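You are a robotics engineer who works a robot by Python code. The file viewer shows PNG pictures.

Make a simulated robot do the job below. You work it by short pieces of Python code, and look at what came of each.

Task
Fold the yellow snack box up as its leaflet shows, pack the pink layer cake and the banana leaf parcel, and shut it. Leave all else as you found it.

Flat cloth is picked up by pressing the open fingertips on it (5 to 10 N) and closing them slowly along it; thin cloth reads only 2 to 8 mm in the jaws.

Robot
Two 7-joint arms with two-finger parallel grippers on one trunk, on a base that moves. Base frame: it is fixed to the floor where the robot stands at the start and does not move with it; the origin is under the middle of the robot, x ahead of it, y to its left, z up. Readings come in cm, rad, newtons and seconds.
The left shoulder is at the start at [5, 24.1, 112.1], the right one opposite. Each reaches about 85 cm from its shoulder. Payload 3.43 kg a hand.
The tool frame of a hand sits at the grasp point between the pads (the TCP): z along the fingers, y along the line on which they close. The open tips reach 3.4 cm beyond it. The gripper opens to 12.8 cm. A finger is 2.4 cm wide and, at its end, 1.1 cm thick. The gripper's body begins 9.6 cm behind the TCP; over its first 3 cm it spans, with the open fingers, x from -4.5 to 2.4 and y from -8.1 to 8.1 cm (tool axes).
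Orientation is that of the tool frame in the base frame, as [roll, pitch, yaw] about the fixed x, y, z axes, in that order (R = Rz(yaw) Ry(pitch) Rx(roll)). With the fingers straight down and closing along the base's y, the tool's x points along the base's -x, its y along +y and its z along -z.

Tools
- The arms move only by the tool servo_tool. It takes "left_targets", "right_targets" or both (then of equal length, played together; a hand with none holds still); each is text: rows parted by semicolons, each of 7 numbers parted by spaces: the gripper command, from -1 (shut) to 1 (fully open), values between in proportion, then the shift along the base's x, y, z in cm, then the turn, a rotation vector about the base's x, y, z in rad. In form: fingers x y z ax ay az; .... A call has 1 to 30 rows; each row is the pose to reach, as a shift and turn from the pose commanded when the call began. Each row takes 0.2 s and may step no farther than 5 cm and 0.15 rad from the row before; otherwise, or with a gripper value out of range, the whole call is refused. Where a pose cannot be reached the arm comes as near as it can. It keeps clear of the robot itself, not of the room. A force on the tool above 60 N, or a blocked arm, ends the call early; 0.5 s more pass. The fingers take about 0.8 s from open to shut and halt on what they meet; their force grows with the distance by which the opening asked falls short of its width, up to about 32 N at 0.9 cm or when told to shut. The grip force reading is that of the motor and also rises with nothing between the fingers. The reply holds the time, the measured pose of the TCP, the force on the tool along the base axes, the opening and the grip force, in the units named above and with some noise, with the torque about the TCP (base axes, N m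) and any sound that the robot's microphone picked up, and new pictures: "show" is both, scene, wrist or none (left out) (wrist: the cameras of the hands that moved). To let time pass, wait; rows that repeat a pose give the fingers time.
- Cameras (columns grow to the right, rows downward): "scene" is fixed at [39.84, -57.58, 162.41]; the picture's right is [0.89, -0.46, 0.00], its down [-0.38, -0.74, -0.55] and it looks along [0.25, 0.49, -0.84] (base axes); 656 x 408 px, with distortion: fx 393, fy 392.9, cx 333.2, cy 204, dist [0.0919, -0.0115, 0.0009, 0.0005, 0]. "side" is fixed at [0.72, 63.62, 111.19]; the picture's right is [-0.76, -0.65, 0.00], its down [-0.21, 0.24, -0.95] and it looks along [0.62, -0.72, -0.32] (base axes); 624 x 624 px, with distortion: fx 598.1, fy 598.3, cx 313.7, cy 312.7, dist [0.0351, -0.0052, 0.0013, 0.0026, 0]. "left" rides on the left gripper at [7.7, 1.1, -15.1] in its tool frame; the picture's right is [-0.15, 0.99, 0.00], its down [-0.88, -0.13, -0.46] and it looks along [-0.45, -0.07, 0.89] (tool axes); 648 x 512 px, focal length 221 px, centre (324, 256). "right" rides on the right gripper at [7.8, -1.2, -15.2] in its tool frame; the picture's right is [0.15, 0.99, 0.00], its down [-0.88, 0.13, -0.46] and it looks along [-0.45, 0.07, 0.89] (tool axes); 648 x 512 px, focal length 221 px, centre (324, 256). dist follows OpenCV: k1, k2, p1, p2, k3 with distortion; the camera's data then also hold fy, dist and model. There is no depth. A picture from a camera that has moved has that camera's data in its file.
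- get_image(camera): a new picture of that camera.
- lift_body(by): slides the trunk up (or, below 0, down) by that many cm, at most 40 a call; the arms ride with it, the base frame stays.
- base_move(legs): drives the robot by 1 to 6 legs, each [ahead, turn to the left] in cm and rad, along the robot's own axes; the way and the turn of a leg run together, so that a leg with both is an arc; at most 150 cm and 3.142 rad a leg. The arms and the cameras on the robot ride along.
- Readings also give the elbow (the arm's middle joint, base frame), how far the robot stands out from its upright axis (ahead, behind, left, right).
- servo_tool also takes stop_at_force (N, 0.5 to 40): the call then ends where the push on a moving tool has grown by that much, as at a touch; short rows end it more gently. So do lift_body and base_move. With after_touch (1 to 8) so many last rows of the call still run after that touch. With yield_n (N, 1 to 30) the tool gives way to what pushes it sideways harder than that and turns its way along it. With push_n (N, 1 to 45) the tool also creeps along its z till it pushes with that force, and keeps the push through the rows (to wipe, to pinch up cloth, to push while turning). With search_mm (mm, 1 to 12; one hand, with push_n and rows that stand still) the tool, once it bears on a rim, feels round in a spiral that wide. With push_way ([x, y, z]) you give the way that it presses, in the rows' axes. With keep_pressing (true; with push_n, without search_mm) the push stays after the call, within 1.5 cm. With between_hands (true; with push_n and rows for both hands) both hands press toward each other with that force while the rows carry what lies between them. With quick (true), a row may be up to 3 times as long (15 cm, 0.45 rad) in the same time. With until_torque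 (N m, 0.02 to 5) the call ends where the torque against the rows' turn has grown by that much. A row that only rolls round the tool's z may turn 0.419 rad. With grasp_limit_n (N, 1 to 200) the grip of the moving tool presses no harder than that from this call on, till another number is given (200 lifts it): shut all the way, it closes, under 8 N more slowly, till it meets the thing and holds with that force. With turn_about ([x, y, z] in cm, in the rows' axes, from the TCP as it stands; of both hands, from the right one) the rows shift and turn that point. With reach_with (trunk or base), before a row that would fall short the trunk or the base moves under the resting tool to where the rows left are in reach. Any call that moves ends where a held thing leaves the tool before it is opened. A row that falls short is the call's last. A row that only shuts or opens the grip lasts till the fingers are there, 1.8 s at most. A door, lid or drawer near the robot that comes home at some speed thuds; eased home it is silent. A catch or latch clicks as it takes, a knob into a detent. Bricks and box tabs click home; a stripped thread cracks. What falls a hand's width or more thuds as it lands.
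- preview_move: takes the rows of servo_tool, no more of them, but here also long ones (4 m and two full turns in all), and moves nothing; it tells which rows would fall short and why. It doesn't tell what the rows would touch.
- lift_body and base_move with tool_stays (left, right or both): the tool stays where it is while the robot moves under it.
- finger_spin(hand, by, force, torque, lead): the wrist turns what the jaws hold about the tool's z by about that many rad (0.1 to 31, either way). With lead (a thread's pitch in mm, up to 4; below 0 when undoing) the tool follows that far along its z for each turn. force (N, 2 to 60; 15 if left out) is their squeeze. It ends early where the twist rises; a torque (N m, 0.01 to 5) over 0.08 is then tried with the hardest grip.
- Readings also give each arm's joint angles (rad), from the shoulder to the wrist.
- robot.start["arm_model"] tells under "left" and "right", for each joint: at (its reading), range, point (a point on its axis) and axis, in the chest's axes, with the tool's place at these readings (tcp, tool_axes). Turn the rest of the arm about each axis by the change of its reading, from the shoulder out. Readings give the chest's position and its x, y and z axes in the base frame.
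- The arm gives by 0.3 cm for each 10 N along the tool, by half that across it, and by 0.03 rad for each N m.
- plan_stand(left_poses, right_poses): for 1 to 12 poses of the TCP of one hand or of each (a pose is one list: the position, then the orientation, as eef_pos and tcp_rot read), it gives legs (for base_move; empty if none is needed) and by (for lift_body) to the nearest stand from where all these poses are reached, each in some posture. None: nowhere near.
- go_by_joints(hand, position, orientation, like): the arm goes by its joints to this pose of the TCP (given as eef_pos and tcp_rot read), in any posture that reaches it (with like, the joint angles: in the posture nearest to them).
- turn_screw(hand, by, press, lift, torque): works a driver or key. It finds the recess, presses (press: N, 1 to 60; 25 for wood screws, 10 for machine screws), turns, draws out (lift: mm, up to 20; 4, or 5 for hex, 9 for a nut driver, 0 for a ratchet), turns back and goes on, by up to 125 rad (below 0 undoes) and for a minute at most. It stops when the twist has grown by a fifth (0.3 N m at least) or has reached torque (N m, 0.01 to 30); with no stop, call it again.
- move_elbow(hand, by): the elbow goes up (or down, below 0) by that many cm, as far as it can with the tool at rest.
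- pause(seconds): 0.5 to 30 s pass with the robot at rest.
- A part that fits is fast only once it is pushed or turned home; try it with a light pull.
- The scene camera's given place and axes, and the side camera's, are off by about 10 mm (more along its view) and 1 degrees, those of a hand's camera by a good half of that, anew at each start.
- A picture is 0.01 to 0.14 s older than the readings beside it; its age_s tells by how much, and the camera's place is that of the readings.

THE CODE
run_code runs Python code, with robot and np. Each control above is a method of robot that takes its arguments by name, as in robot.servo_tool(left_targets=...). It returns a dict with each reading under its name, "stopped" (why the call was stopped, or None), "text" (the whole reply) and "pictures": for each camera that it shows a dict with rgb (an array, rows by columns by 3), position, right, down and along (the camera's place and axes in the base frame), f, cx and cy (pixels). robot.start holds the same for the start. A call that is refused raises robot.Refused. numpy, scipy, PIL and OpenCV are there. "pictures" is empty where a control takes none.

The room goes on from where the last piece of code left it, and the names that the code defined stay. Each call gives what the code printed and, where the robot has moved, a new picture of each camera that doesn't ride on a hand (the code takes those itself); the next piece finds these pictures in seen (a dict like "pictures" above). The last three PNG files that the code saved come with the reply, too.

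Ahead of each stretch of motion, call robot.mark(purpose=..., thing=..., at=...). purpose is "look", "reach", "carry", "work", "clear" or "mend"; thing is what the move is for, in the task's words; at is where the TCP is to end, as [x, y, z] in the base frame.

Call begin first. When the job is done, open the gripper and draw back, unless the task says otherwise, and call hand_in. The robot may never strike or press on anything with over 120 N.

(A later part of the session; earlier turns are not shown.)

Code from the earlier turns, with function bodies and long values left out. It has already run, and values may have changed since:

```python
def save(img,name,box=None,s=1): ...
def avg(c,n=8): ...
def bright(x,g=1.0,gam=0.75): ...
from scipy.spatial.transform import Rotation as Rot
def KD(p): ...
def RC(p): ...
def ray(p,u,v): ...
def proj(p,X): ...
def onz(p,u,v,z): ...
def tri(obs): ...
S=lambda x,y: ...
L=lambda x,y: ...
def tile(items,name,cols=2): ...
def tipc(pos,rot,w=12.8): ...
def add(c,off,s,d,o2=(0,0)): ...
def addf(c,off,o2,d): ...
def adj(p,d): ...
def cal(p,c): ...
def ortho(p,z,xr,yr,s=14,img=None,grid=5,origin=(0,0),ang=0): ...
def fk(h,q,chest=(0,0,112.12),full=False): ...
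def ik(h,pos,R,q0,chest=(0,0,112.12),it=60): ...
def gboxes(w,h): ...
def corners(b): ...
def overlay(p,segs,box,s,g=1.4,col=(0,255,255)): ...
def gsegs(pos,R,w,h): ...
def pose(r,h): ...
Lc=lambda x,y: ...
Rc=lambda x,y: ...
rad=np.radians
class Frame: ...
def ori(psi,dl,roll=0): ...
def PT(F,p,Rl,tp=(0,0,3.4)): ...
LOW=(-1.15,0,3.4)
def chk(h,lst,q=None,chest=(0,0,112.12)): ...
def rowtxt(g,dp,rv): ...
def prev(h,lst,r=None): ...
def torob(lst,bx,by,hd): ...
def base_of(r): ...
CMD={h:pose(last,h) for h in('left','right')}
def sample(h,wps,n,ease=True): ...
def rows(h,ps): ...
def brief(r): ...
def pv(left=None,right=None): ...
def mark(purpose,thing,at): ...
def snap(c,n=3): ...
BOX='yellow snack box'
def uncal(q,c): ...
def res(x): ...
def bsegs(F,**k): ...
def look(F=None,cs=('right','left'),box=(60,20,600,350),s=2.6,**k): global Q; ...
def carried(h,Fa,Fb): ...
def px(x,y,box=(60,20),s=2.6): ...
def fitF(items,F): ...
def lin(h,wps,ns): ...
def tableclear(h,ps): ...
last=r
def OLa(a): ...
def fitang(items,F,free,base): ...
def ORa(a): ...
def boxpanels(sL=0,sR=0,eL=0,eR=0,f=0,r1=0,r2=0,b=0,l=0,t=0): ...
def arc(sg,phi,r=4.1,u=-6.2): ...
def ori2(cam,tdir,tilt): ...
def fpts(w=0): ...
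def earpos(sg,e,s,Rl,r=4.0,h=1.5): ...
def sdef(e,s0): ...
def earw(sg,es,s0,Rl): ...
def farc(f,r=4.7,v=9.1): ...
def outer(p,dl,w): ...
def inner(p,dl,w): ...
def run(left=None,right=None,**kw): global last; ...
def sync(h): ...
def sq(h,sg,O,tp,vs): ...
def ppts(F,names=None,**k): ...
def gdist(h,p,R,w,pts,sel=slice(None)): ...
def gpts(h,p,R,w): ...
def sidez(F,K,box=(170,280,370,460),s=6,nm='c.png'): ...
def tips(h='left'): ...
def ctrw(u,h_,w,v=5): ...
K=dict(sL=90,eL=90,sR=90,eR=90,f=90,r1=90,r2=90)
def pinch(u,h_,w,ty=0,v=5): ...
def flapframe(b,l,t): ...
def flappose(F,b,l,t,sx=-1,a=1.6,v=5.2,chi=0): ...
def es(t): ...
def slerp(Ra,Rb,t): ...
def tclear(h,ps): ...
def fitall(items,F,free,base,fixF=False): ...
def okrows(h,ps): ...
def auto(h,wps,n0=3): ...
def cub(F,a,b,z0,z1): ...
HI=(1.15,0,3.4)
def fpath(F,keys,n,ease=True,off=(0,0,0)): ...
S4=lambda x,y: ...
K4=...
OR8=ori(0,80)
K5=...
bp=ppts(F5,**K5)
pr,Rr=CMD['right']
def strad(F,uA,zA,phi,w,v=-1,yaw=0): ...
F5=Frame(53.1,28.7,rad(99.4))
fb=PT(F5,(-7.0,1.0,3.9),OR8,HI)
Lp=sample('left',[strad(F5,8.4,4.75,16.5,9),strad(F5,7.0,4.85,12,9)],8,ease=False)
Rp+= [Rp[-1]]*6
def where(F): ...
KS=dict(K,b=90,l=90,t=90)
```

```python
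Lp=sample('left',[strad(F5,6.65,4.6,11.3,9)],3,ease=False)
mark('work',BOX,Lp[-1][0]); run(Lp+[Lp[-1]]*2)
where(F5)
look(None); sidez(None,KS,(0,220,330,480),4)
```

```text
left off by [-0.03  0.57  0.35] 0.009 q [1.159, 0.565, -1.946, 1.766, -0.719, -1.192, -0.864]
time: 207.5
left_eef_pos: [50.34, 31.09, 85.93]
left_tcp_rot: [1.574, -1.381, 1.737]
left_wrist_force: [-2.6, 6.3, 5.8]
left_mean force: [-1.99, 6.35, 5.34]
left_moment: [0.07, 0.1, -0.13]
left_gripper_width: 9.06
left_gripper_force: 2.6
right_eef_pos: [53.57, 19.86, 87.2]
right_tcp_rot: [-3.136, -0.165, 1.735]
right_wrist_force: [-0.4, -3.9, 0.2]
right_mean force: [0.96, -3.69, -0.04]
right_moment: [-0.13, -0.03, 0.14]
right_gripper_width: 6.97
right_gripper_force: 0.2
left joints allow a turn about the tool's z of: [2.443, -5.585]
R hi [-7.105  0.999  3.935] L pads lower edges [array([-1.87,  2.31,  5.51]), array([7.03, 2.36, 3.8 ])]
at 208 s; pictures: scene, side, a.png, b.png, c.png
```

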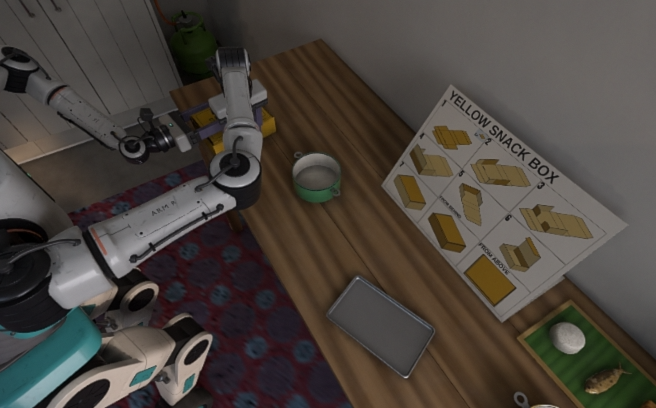

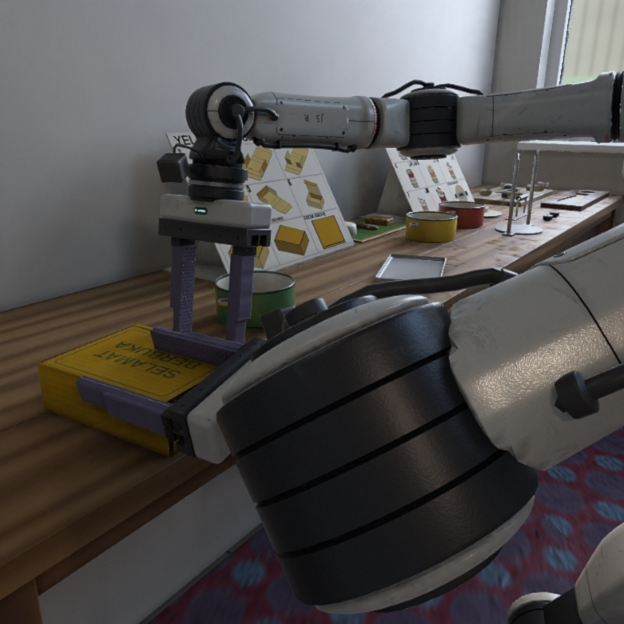

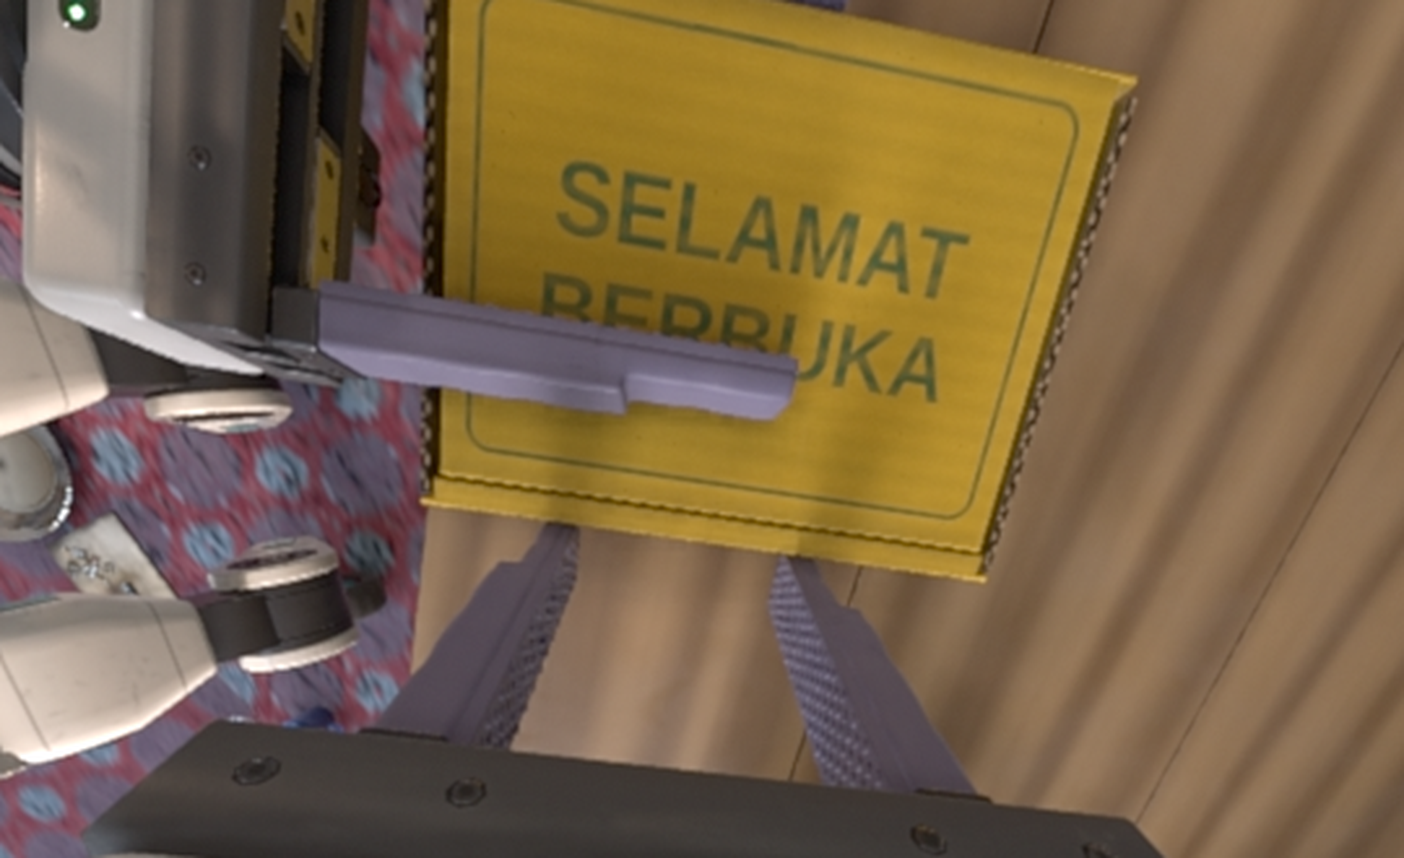

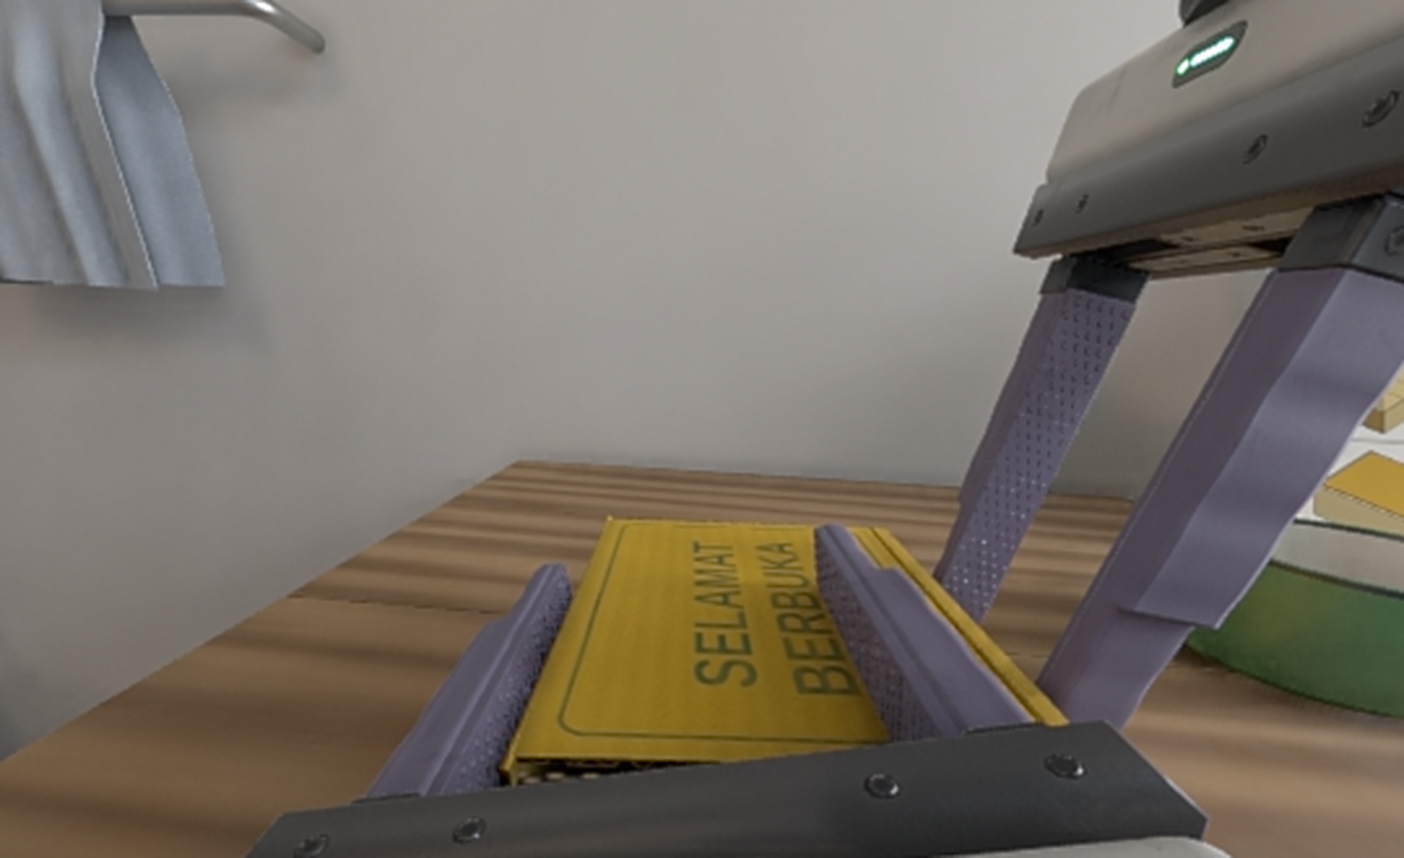

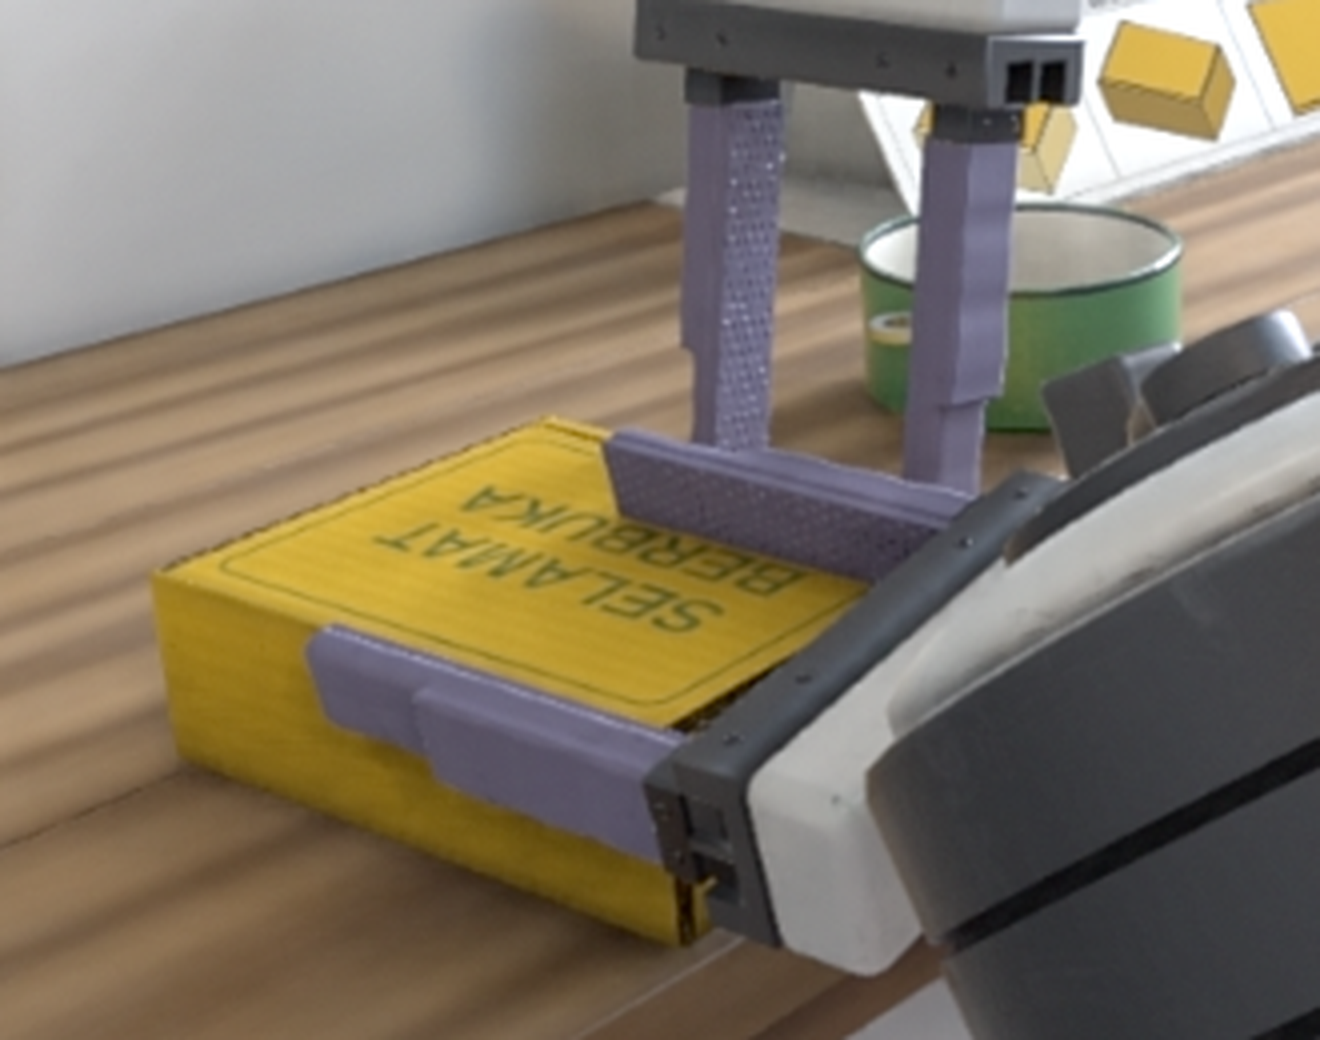

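```python
Lp=sample('left',[strad(F5,7.5,5.1,12,9),strad(F5,8.7,5.5,13,9)],6,ease=False)
mark('clear',BOX,Lp[-1][0]); run(Lp)
where(F5)
look(None); sidez(None,KS,(0,220,330,480),4)
```

```text
left off by [0.04 0.02 0.22] 0.007 q [1.175, 0.627, -1.934, 1.805, -0.721, -1.154, -0.831]
time: 209.8
left_eef_pos: [50.07, 32.59, 86.83]
left_tcp_rot: [1.599, -1.343, 1.706]
left_wrist_force: [-0.7, 1.4, -0.4]
left_moment: [0.03, 0.0, 0.02]
left_gripper_width: 8.99
left_gripper_force: 1.1
right_eef_pos: [53.54, 19.95, 87.17]
right_tcp_rot: [3.141, -0.174, 1.734]
right_wrist_force: [0.3, -0.8, -0.2]
right_moment: [-0.03, 0.0, 0.04]
right_gripper_width: 6.97
right_gripper_force: 0.0
left joints allow a turn about the tool's z of: [2.618, -5.934]
R hi [-6.983  0.992  3.92 ] L pads lower edges [array([-0.32,  2.36,  6.58]), array([8.44, 2.36, 4.55])]
at 210 s; pictures: scene, side, a.png, b.png, c.png
```

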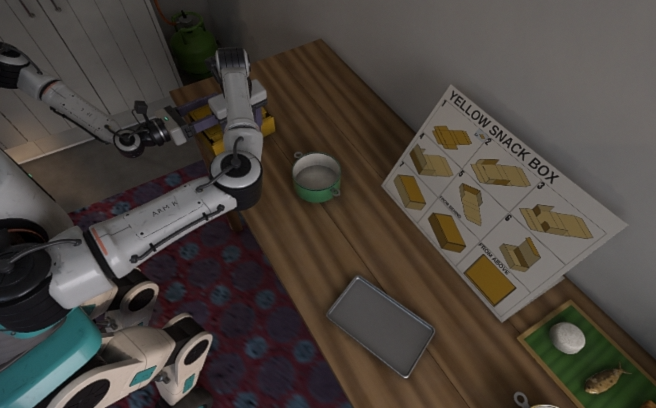

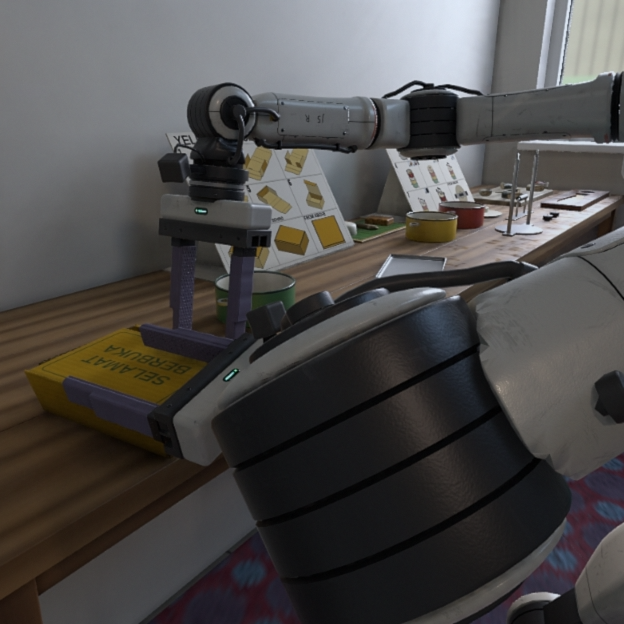

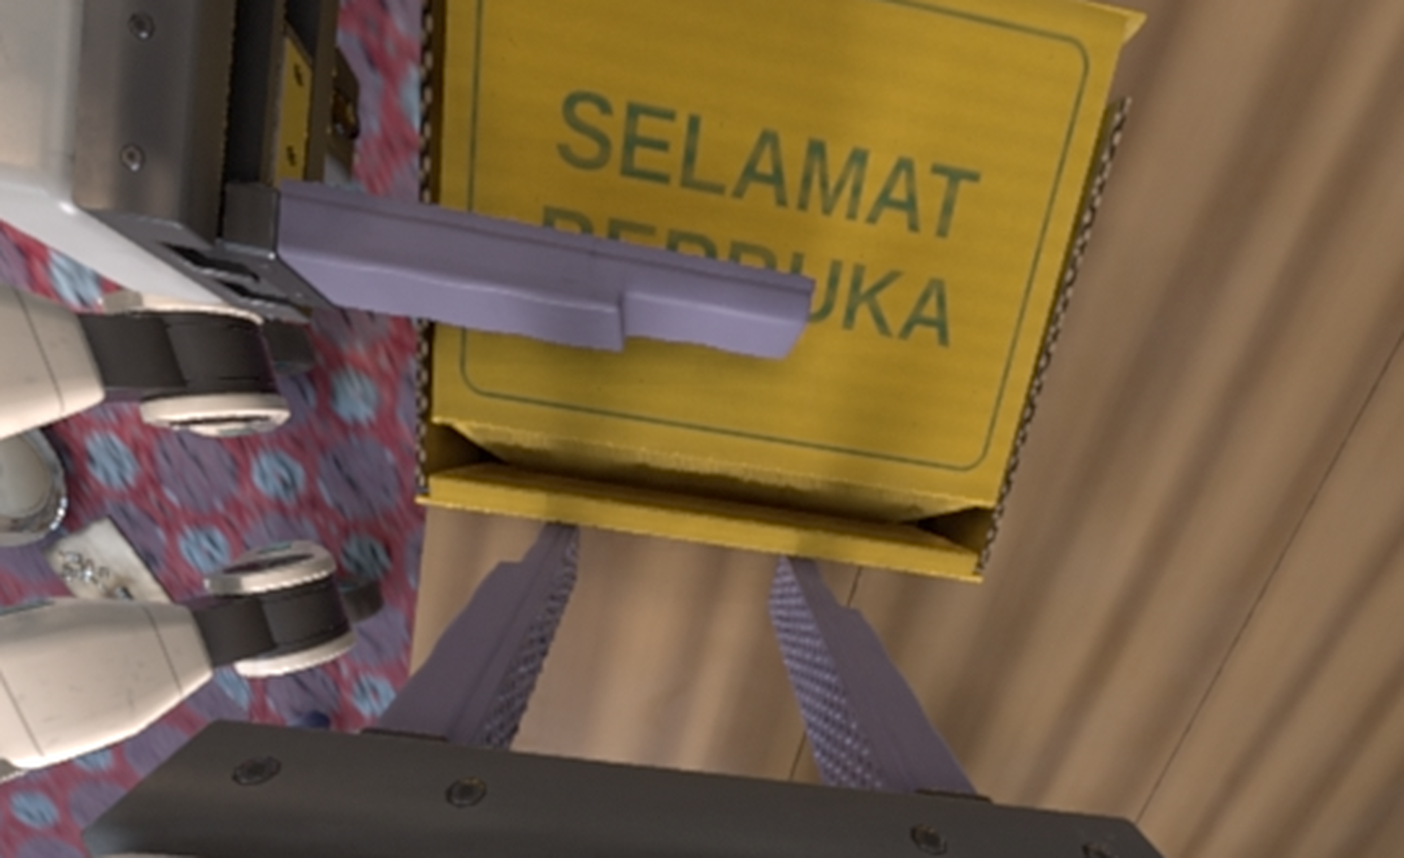

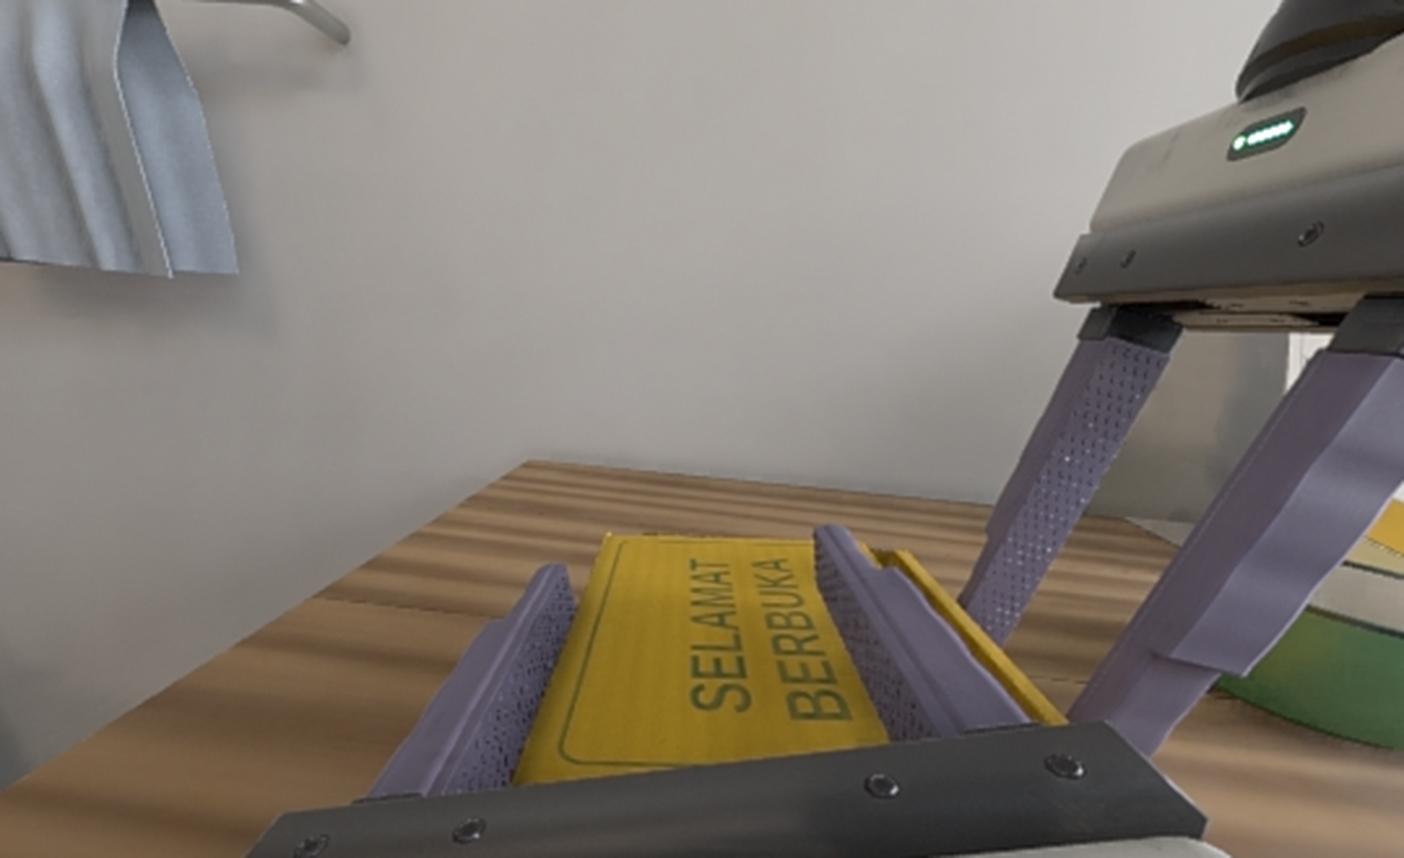

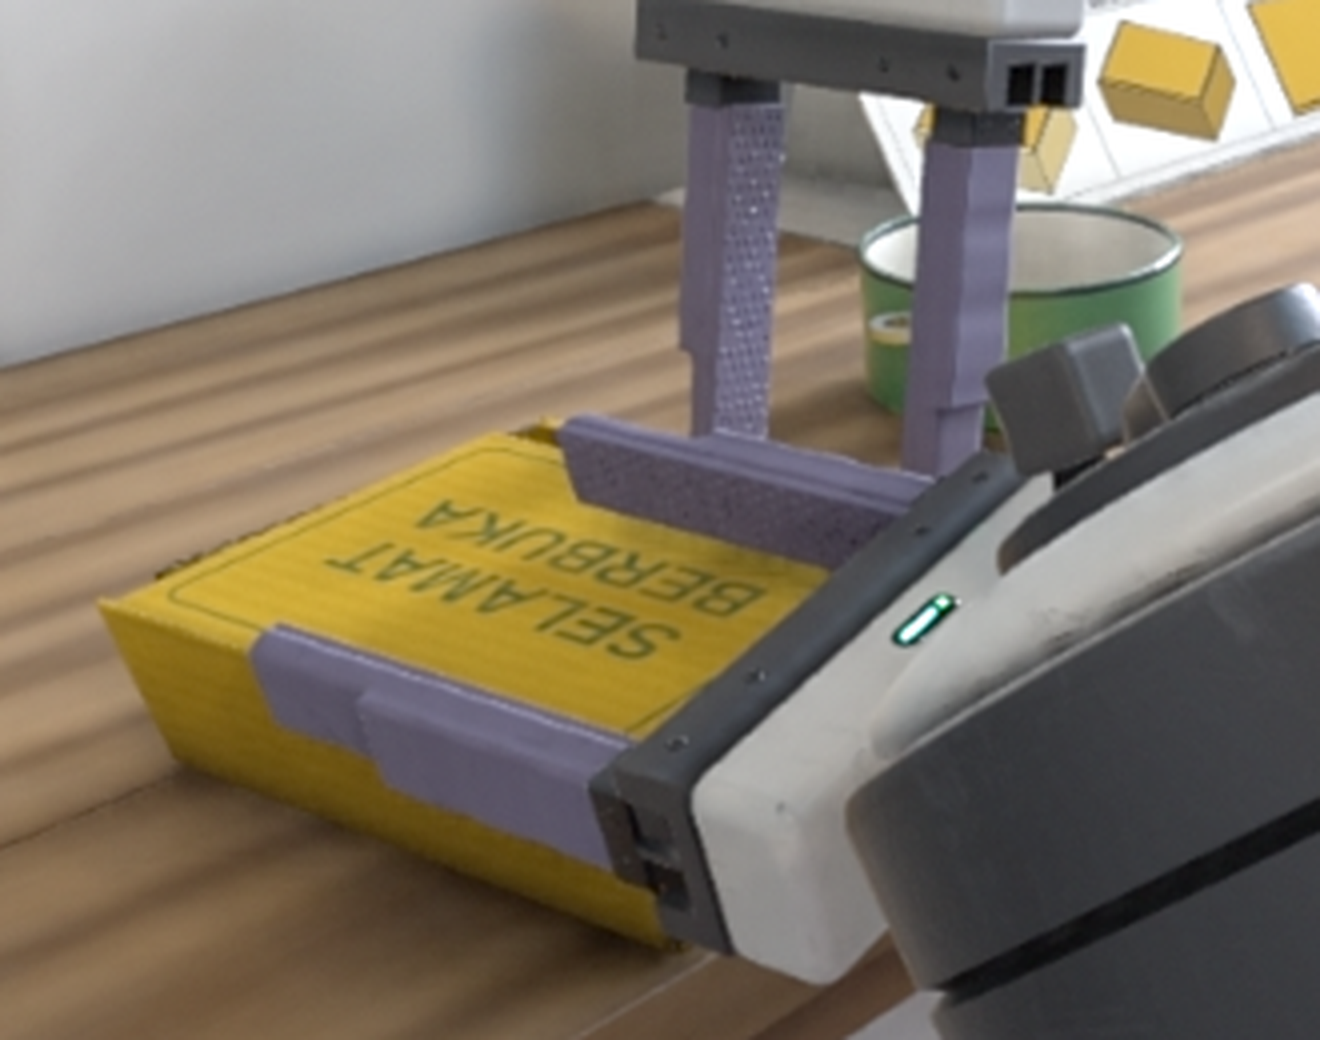

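```python
F6,K6b=fitall([('right',(1146,14),'back',3),('right',(433,421),'lid',2),('right',(996,505),'lid',3),('right',(1126,98),'sR',2),('right',(415,497),'front',2),('right',(981,578),'front',3),
 ('left',(609,533),'back',3),('side',S4(99,600),'back',3),('side',S4(174,757),'floor',1),('side',S4(157,573),'sR',2),('side',S4(492,433),'lid',3)],F5,['b','l'],K4)
Q0={c:snap(c,4) for c in('right','side')}
r=robot.pause(seconds=4); last=r; brief(r)
Q1={c:snap(c,4) for c in('right','side')}
tile([(bright(q['right']['rgb'].astype(float),1.1),(200,0,520,260),2.2) for q in(Q0,Q1)]+[(bright(q['side']['rgb'].astype(float),1.8),(15,310,175,440),4.4) for q in(Q0,Q1)],'a.png')
```

```text
[52.942 28.661 80.1  ] 99.7 {'b': np.float64(74.2), 'l': np.float64(103.0)} res [-0.6  1.6  0.9 -1.5  0.3 -1.4 -0.9 -0.2  3.  -0.8  0.3 -2.1 -0.1  1.1  1.4 -0.3  1.7 -0.7  1.2  0.4  0.6 -0.3]
time: 213.8
left_eef_pos: [50.06, 32.56, 86.82]
left_tcp_rot: [1.599, -1.343, 1.706]
left_wrist_force: [-0.2, 2.0, 0.6]
left_mean force: [0.09, 1.26, -0.11]
left_moment: [0.01, 0.0, 0.01]
left_gripper_width: 8.99
left_gripper_force: 0.5
right_eef_pos: [53.52, 19.98, 87.08]
right_tcp_rot: [3.141, -0.174, 1.734]
right_wrist_force: [-0.1, -1.2, 1.3]
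right_mean force: [0.23, -1.15, -0.01]
right_moment: [-0.04, 0.0, 0.03]
right_gripper_width: 6.97
right_gripper_force: 0.0
at 214 s; pictures: scene, side, a.png
```

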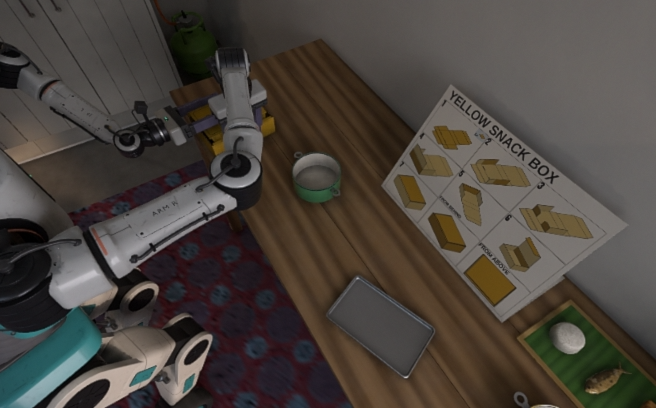

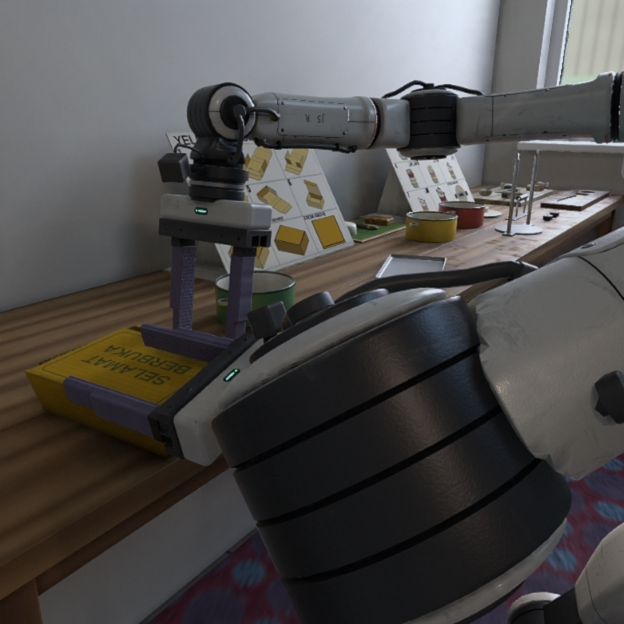

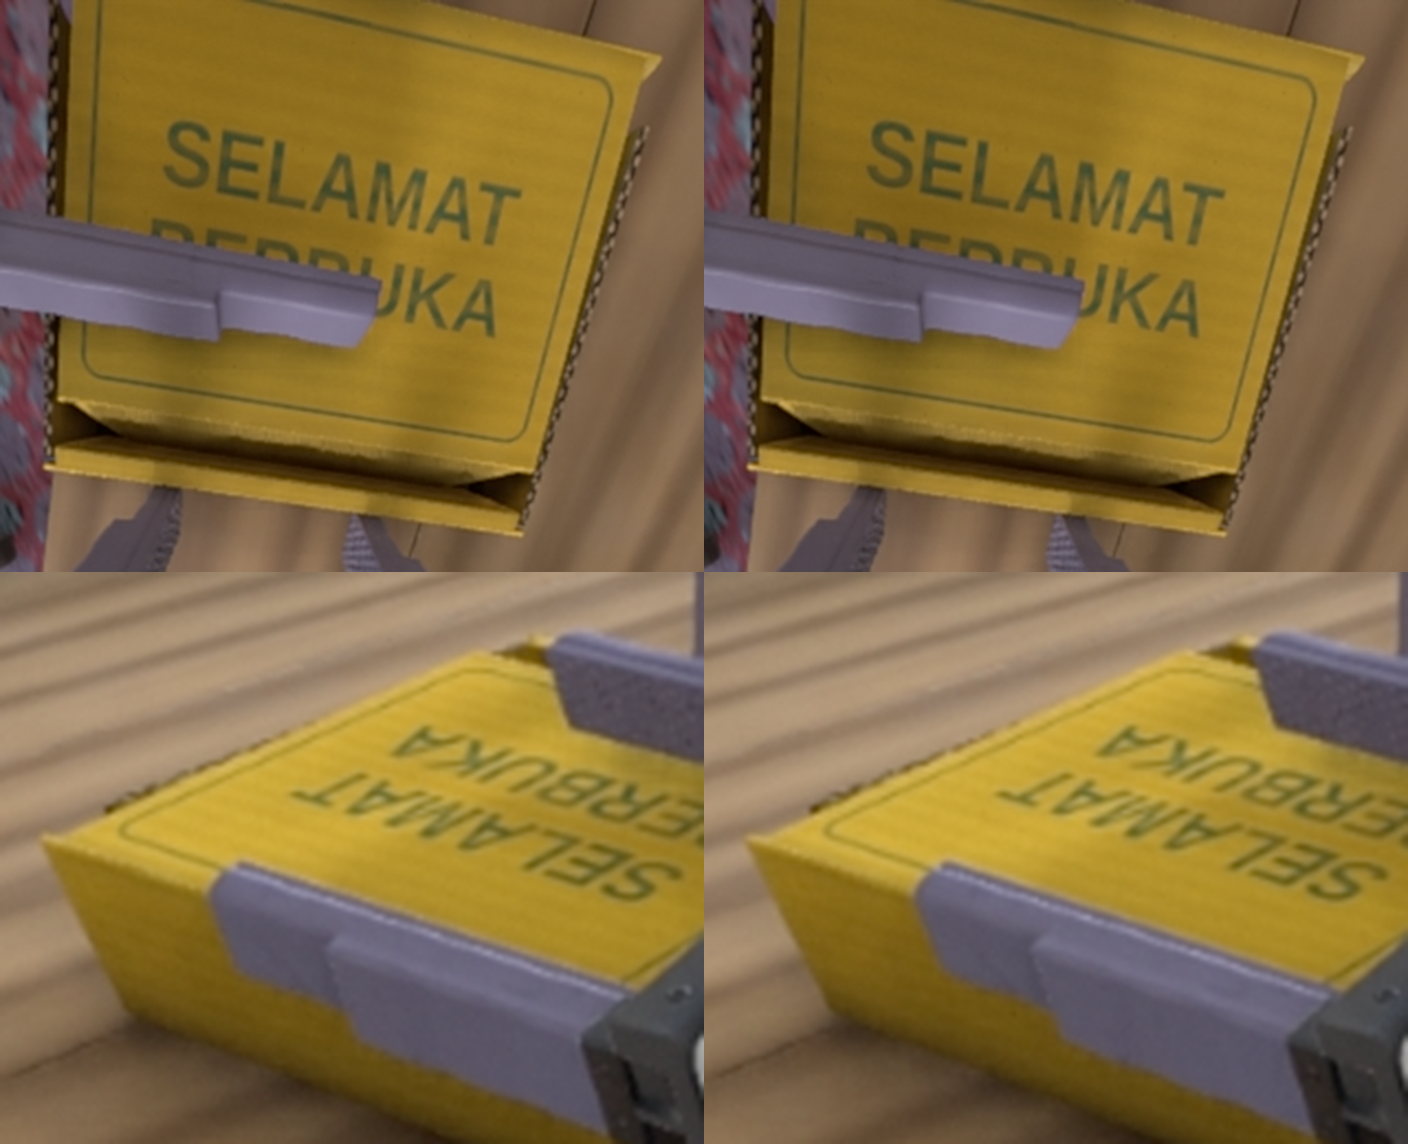

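```python
for i in range(3):
    r=robot.pause(seconds=8); last=r; print(r['time'],r['left_mean force'],r['right_mean force'],r['left_gripper_force'])
```

```text
221.8 [-0.08, 1.43, -0.02] [0.21, -1.25, 0.04] 0.7
229.8 [-0.03, 1.32, -0.06] [0.31, -1.29, 0.02] 1.1
237.8 [-0.05, 1.32, 0.0] [0.15, -1.24, -0.03] 1.1
at 238 s; pictures: scene, side
```

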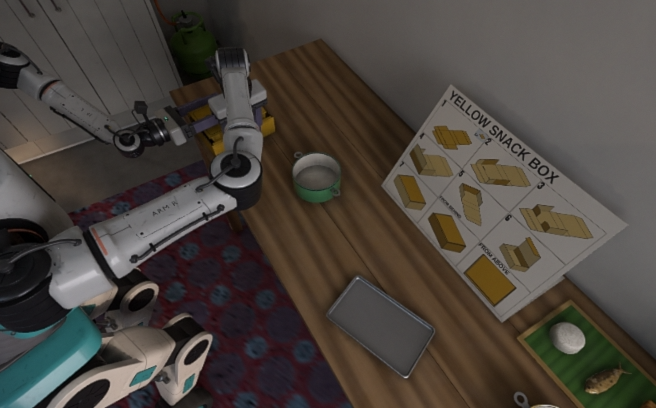

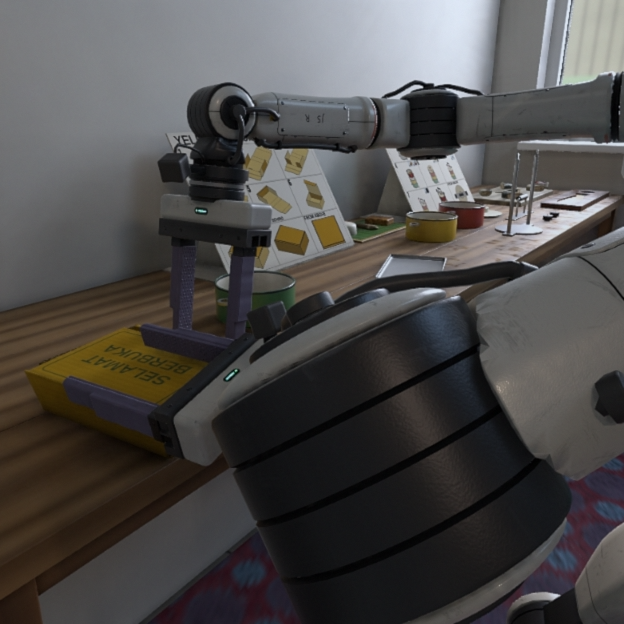

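```python
def strad2(F,uA,zB,phi,w,pitch,v=-1):
    """uA: u of the rear pad's lower edge; zB: height of the front pad's lower edge at the tip"""
    c=np.array([-np.cos(rad(phi)),0,np.sin(rad(phi))]); x=np.array([np.sin(rad(phi)),0,np.cos(rad(phi))]); z=np.array([0,-1.,0])
    Rx=Rot.from_euler('x',rad(pitch)).as_matrix(); c,x,z=Rx@c,Rx@x,Rx@z
    m=np.array([uA+1.2*x[0]+c[0]*w/2,v,zB+1.2*x[2]-c[2]*w/2])
    return (*PT(F,m,np.stack([x,np.cross(z,x),z],1)),w)
sync('left')
Lp=sample('left',[strad2(F5,7.6,6.2,9,10.4,4),strad2(F5,6.85,5.6,7,11,7)],6)
mark('work',BOX,Lp[-1][0]); run(Lp)
def where(F):
    pr,Rr=pose(last,'right'); pl,Rl_=pose(last,'left'); w=last['left_gripper_width']
    print('R hi',F.l(pr+Rr@HI),'L tips lower edges',[F.l(pl+Rl_@[-1.2,s*w/2,3.4]).round(2) for s in(1,-1)])
where(F5)
Lp=sample('left',[strad2(F5,6.75,4.3,2.5,11,8)],6,ease=False)
run(Lp,stop_at_force=8); where(F5)
look(None); sidez(None,KS,(0,220,330,480),4)
```

```text
left off by [-0.15  0.1   0.17] 0.007 q [1.229, 0.571, -1.932, 1.857, -0.515, -1.171, -1.052]
time: 239.3
left_eef_pos: [50.36, 29.93, 86.8]
left_tcp_rot: [2.355, -1.404, 0.961]
left_wrist_force: [0.1, 3.5, 0.6]
left_moment: [0.04, -0.08, -0.01]
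left_gripper_width: 11.06
left_gripper_force: 1.7
right_eef_pos: [53.52, 19.89, 87.31]
right_tcp_rot: [3.141, -0.169, 1.736]
right_wrist_force: [-0.3, -2.7, 0.3]
right_moment: [-0.07, 0.03, 0.08]
right_gripper_width: 6.97
right_gripper_force: 0.0
left joints allow a turn about the tool's z of: [2.443, -5.411]
R hi [-7.055  1.024  4.052] L tips lower edges [array([-3.96, -0.83,  5.77]), array([ 7.02, -0.64,  4.47])]
left off by [-0.1   0.2   0.59] 0.017 q [1.236, 0.559, -1.95, 1.845, -0.508, -1.171, -1.103]
time: 240.8
left_eef_pos: [50.45, 29.8, 86.41]
left_tcp_rot: [2.738, -1.434, 0.571]
left_wrist_force: [-2.1, 4.0, 5.5]
left_moment: [-0.39, -0.26, 0.06]
left_gripper_width: 11.06
left_gripper_force: 1.9
right_eef_pos: [53.49, 19.85, 87.34]
right_tcp_rot: [3.139, -0.169, 1.734]
right_wrist_force: [1.4, -3.8, 0.1]
right_moment: [-0.1, -0.01, 0.01]
right_gripper_width: 6.97
right_gripper_force: 0.0
left joints allow a turn about the tool's z of: [2.443, -5.411]
R hi [-7.089  1.05   4.082] L tips lower edges [array([-4.07, -0.83,  4.99]), array([ 6.98, -0.75,  4.4 ])]
at 241 s; pictures: scene, side, a.png, b.png, c.png
```

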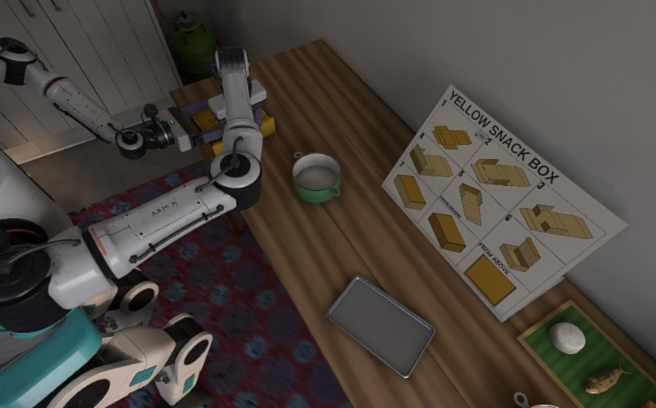

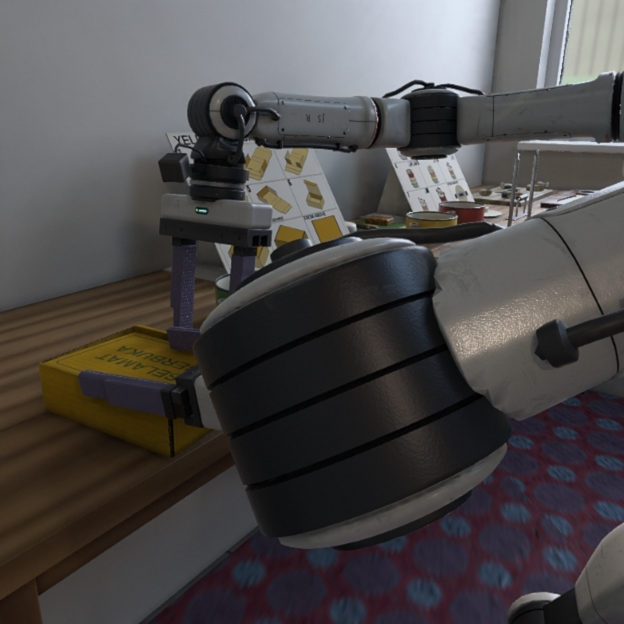

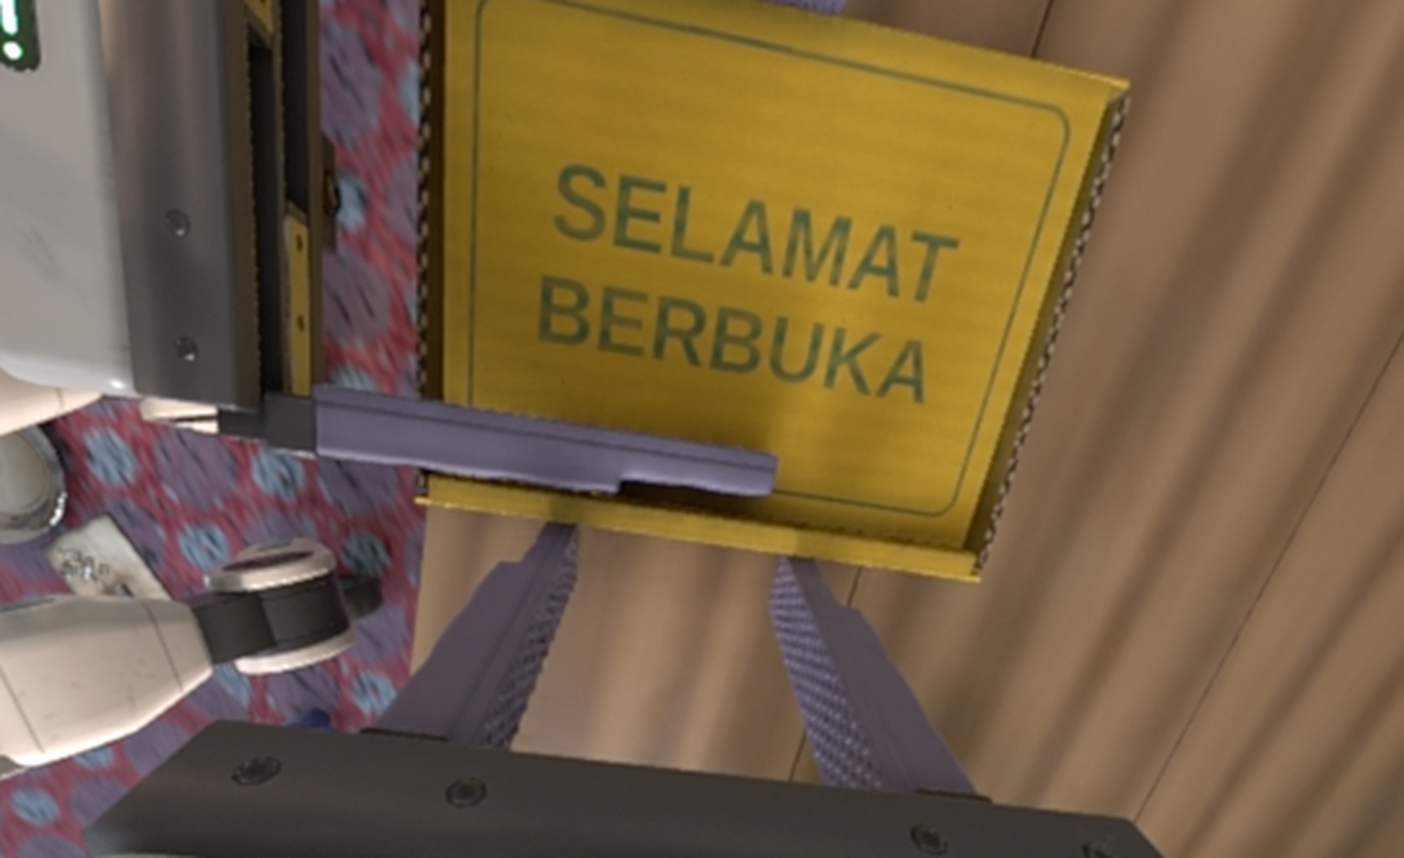

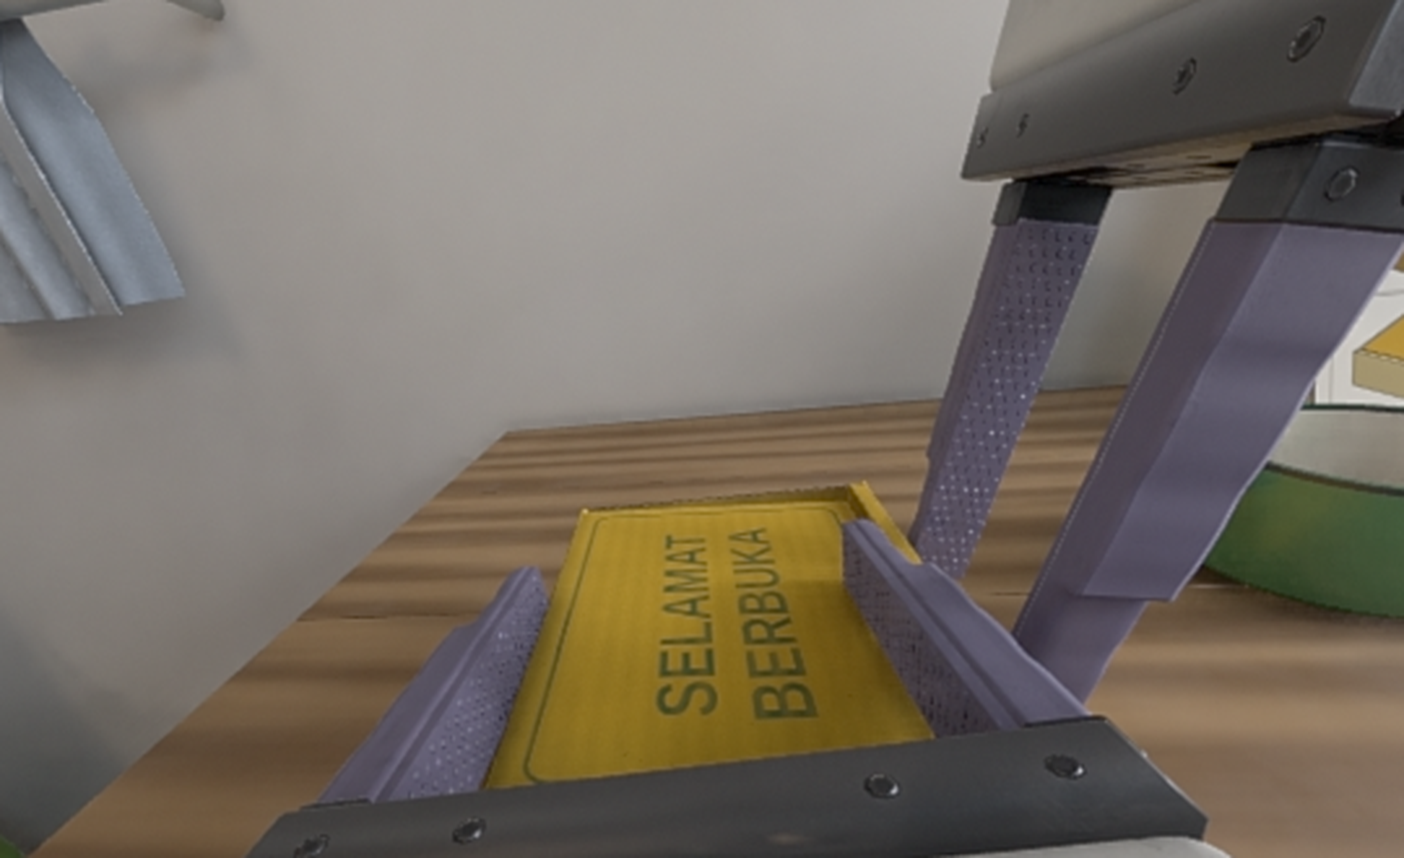

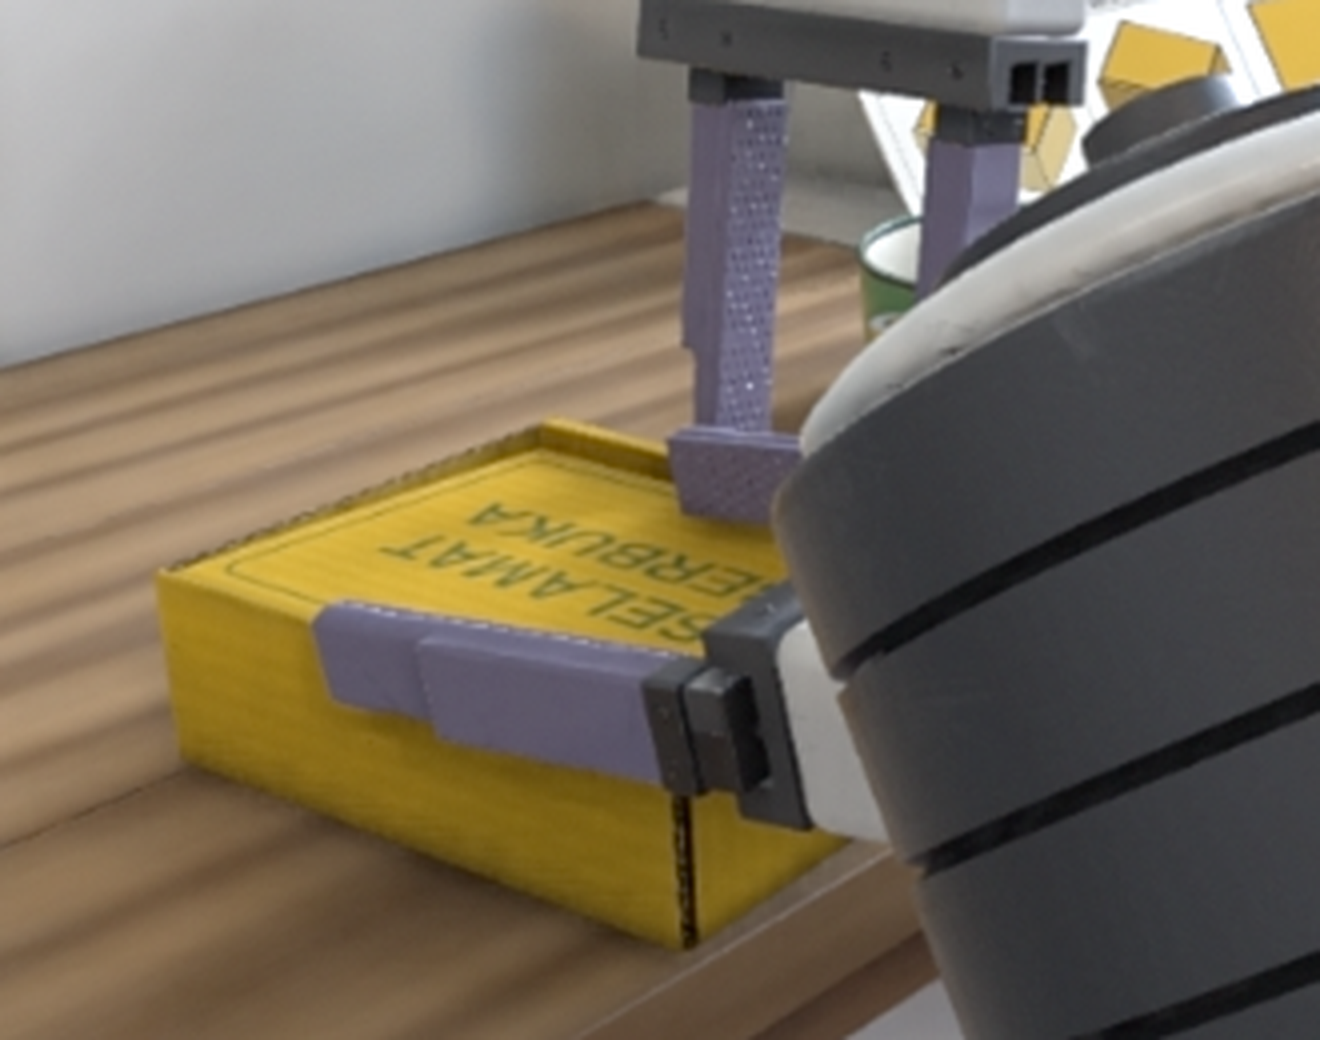

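```python
Lp=sample('left',[strad2(F5,6.95,5.3,5,11,7.5),strad2(F5,8.3,6.2,10,11,6)],6,ease=False)
mark('clear',BOX,Lp[-1][0]); run(Lp); where(F5)
r=robot.pause(seconds=2); last=r; print(r['left_mean force'],r['right_mean force'])
look(None); sidez(None,KS,(0,220,330,480),4)
```

```text
left off by [-0.09  0.01 -0.04] 0.004 q [1.23, 0.609, -1.934, 1.861, -0.55, -1.147, -0.974]
time: 242.5
left_eef_pos: [50.16, 31.37, 86.84]
left_tcp_rot: [2.108, -1.37, 1.21]
left_wrist_force: [0.7, -0.9, 0.9]
left_moment: [-0.01, 0.0, 0.01]
left_gripper_width: 10.99
left_gripper_force: 0.3
right_eef_pos: [53.5, 19.87, 87.17]
right_tcp_rot: [-3.141, -0.174, 1.737]
right_wrist_force: [-0.3, 0.2, -0.1]
right_moment: [0.02, -0.02, 0.01]
right_gripper_width: 6.97
right_gripper_force: 0.0
left joints allow a turn about the tool's z of: [2.443, -5.585]
R hi [-7.056  1.053  3.92 ] L tips lower edges [array([-2.49, -0.91,  6.16]), array([ 8.33, -0.68,  4.28])]
[-0.18, 0.4, -0.01] [0.27, 0.06, 0.04]
at 244 s; pictures: scene, side, a.png, b.png, c.png
```

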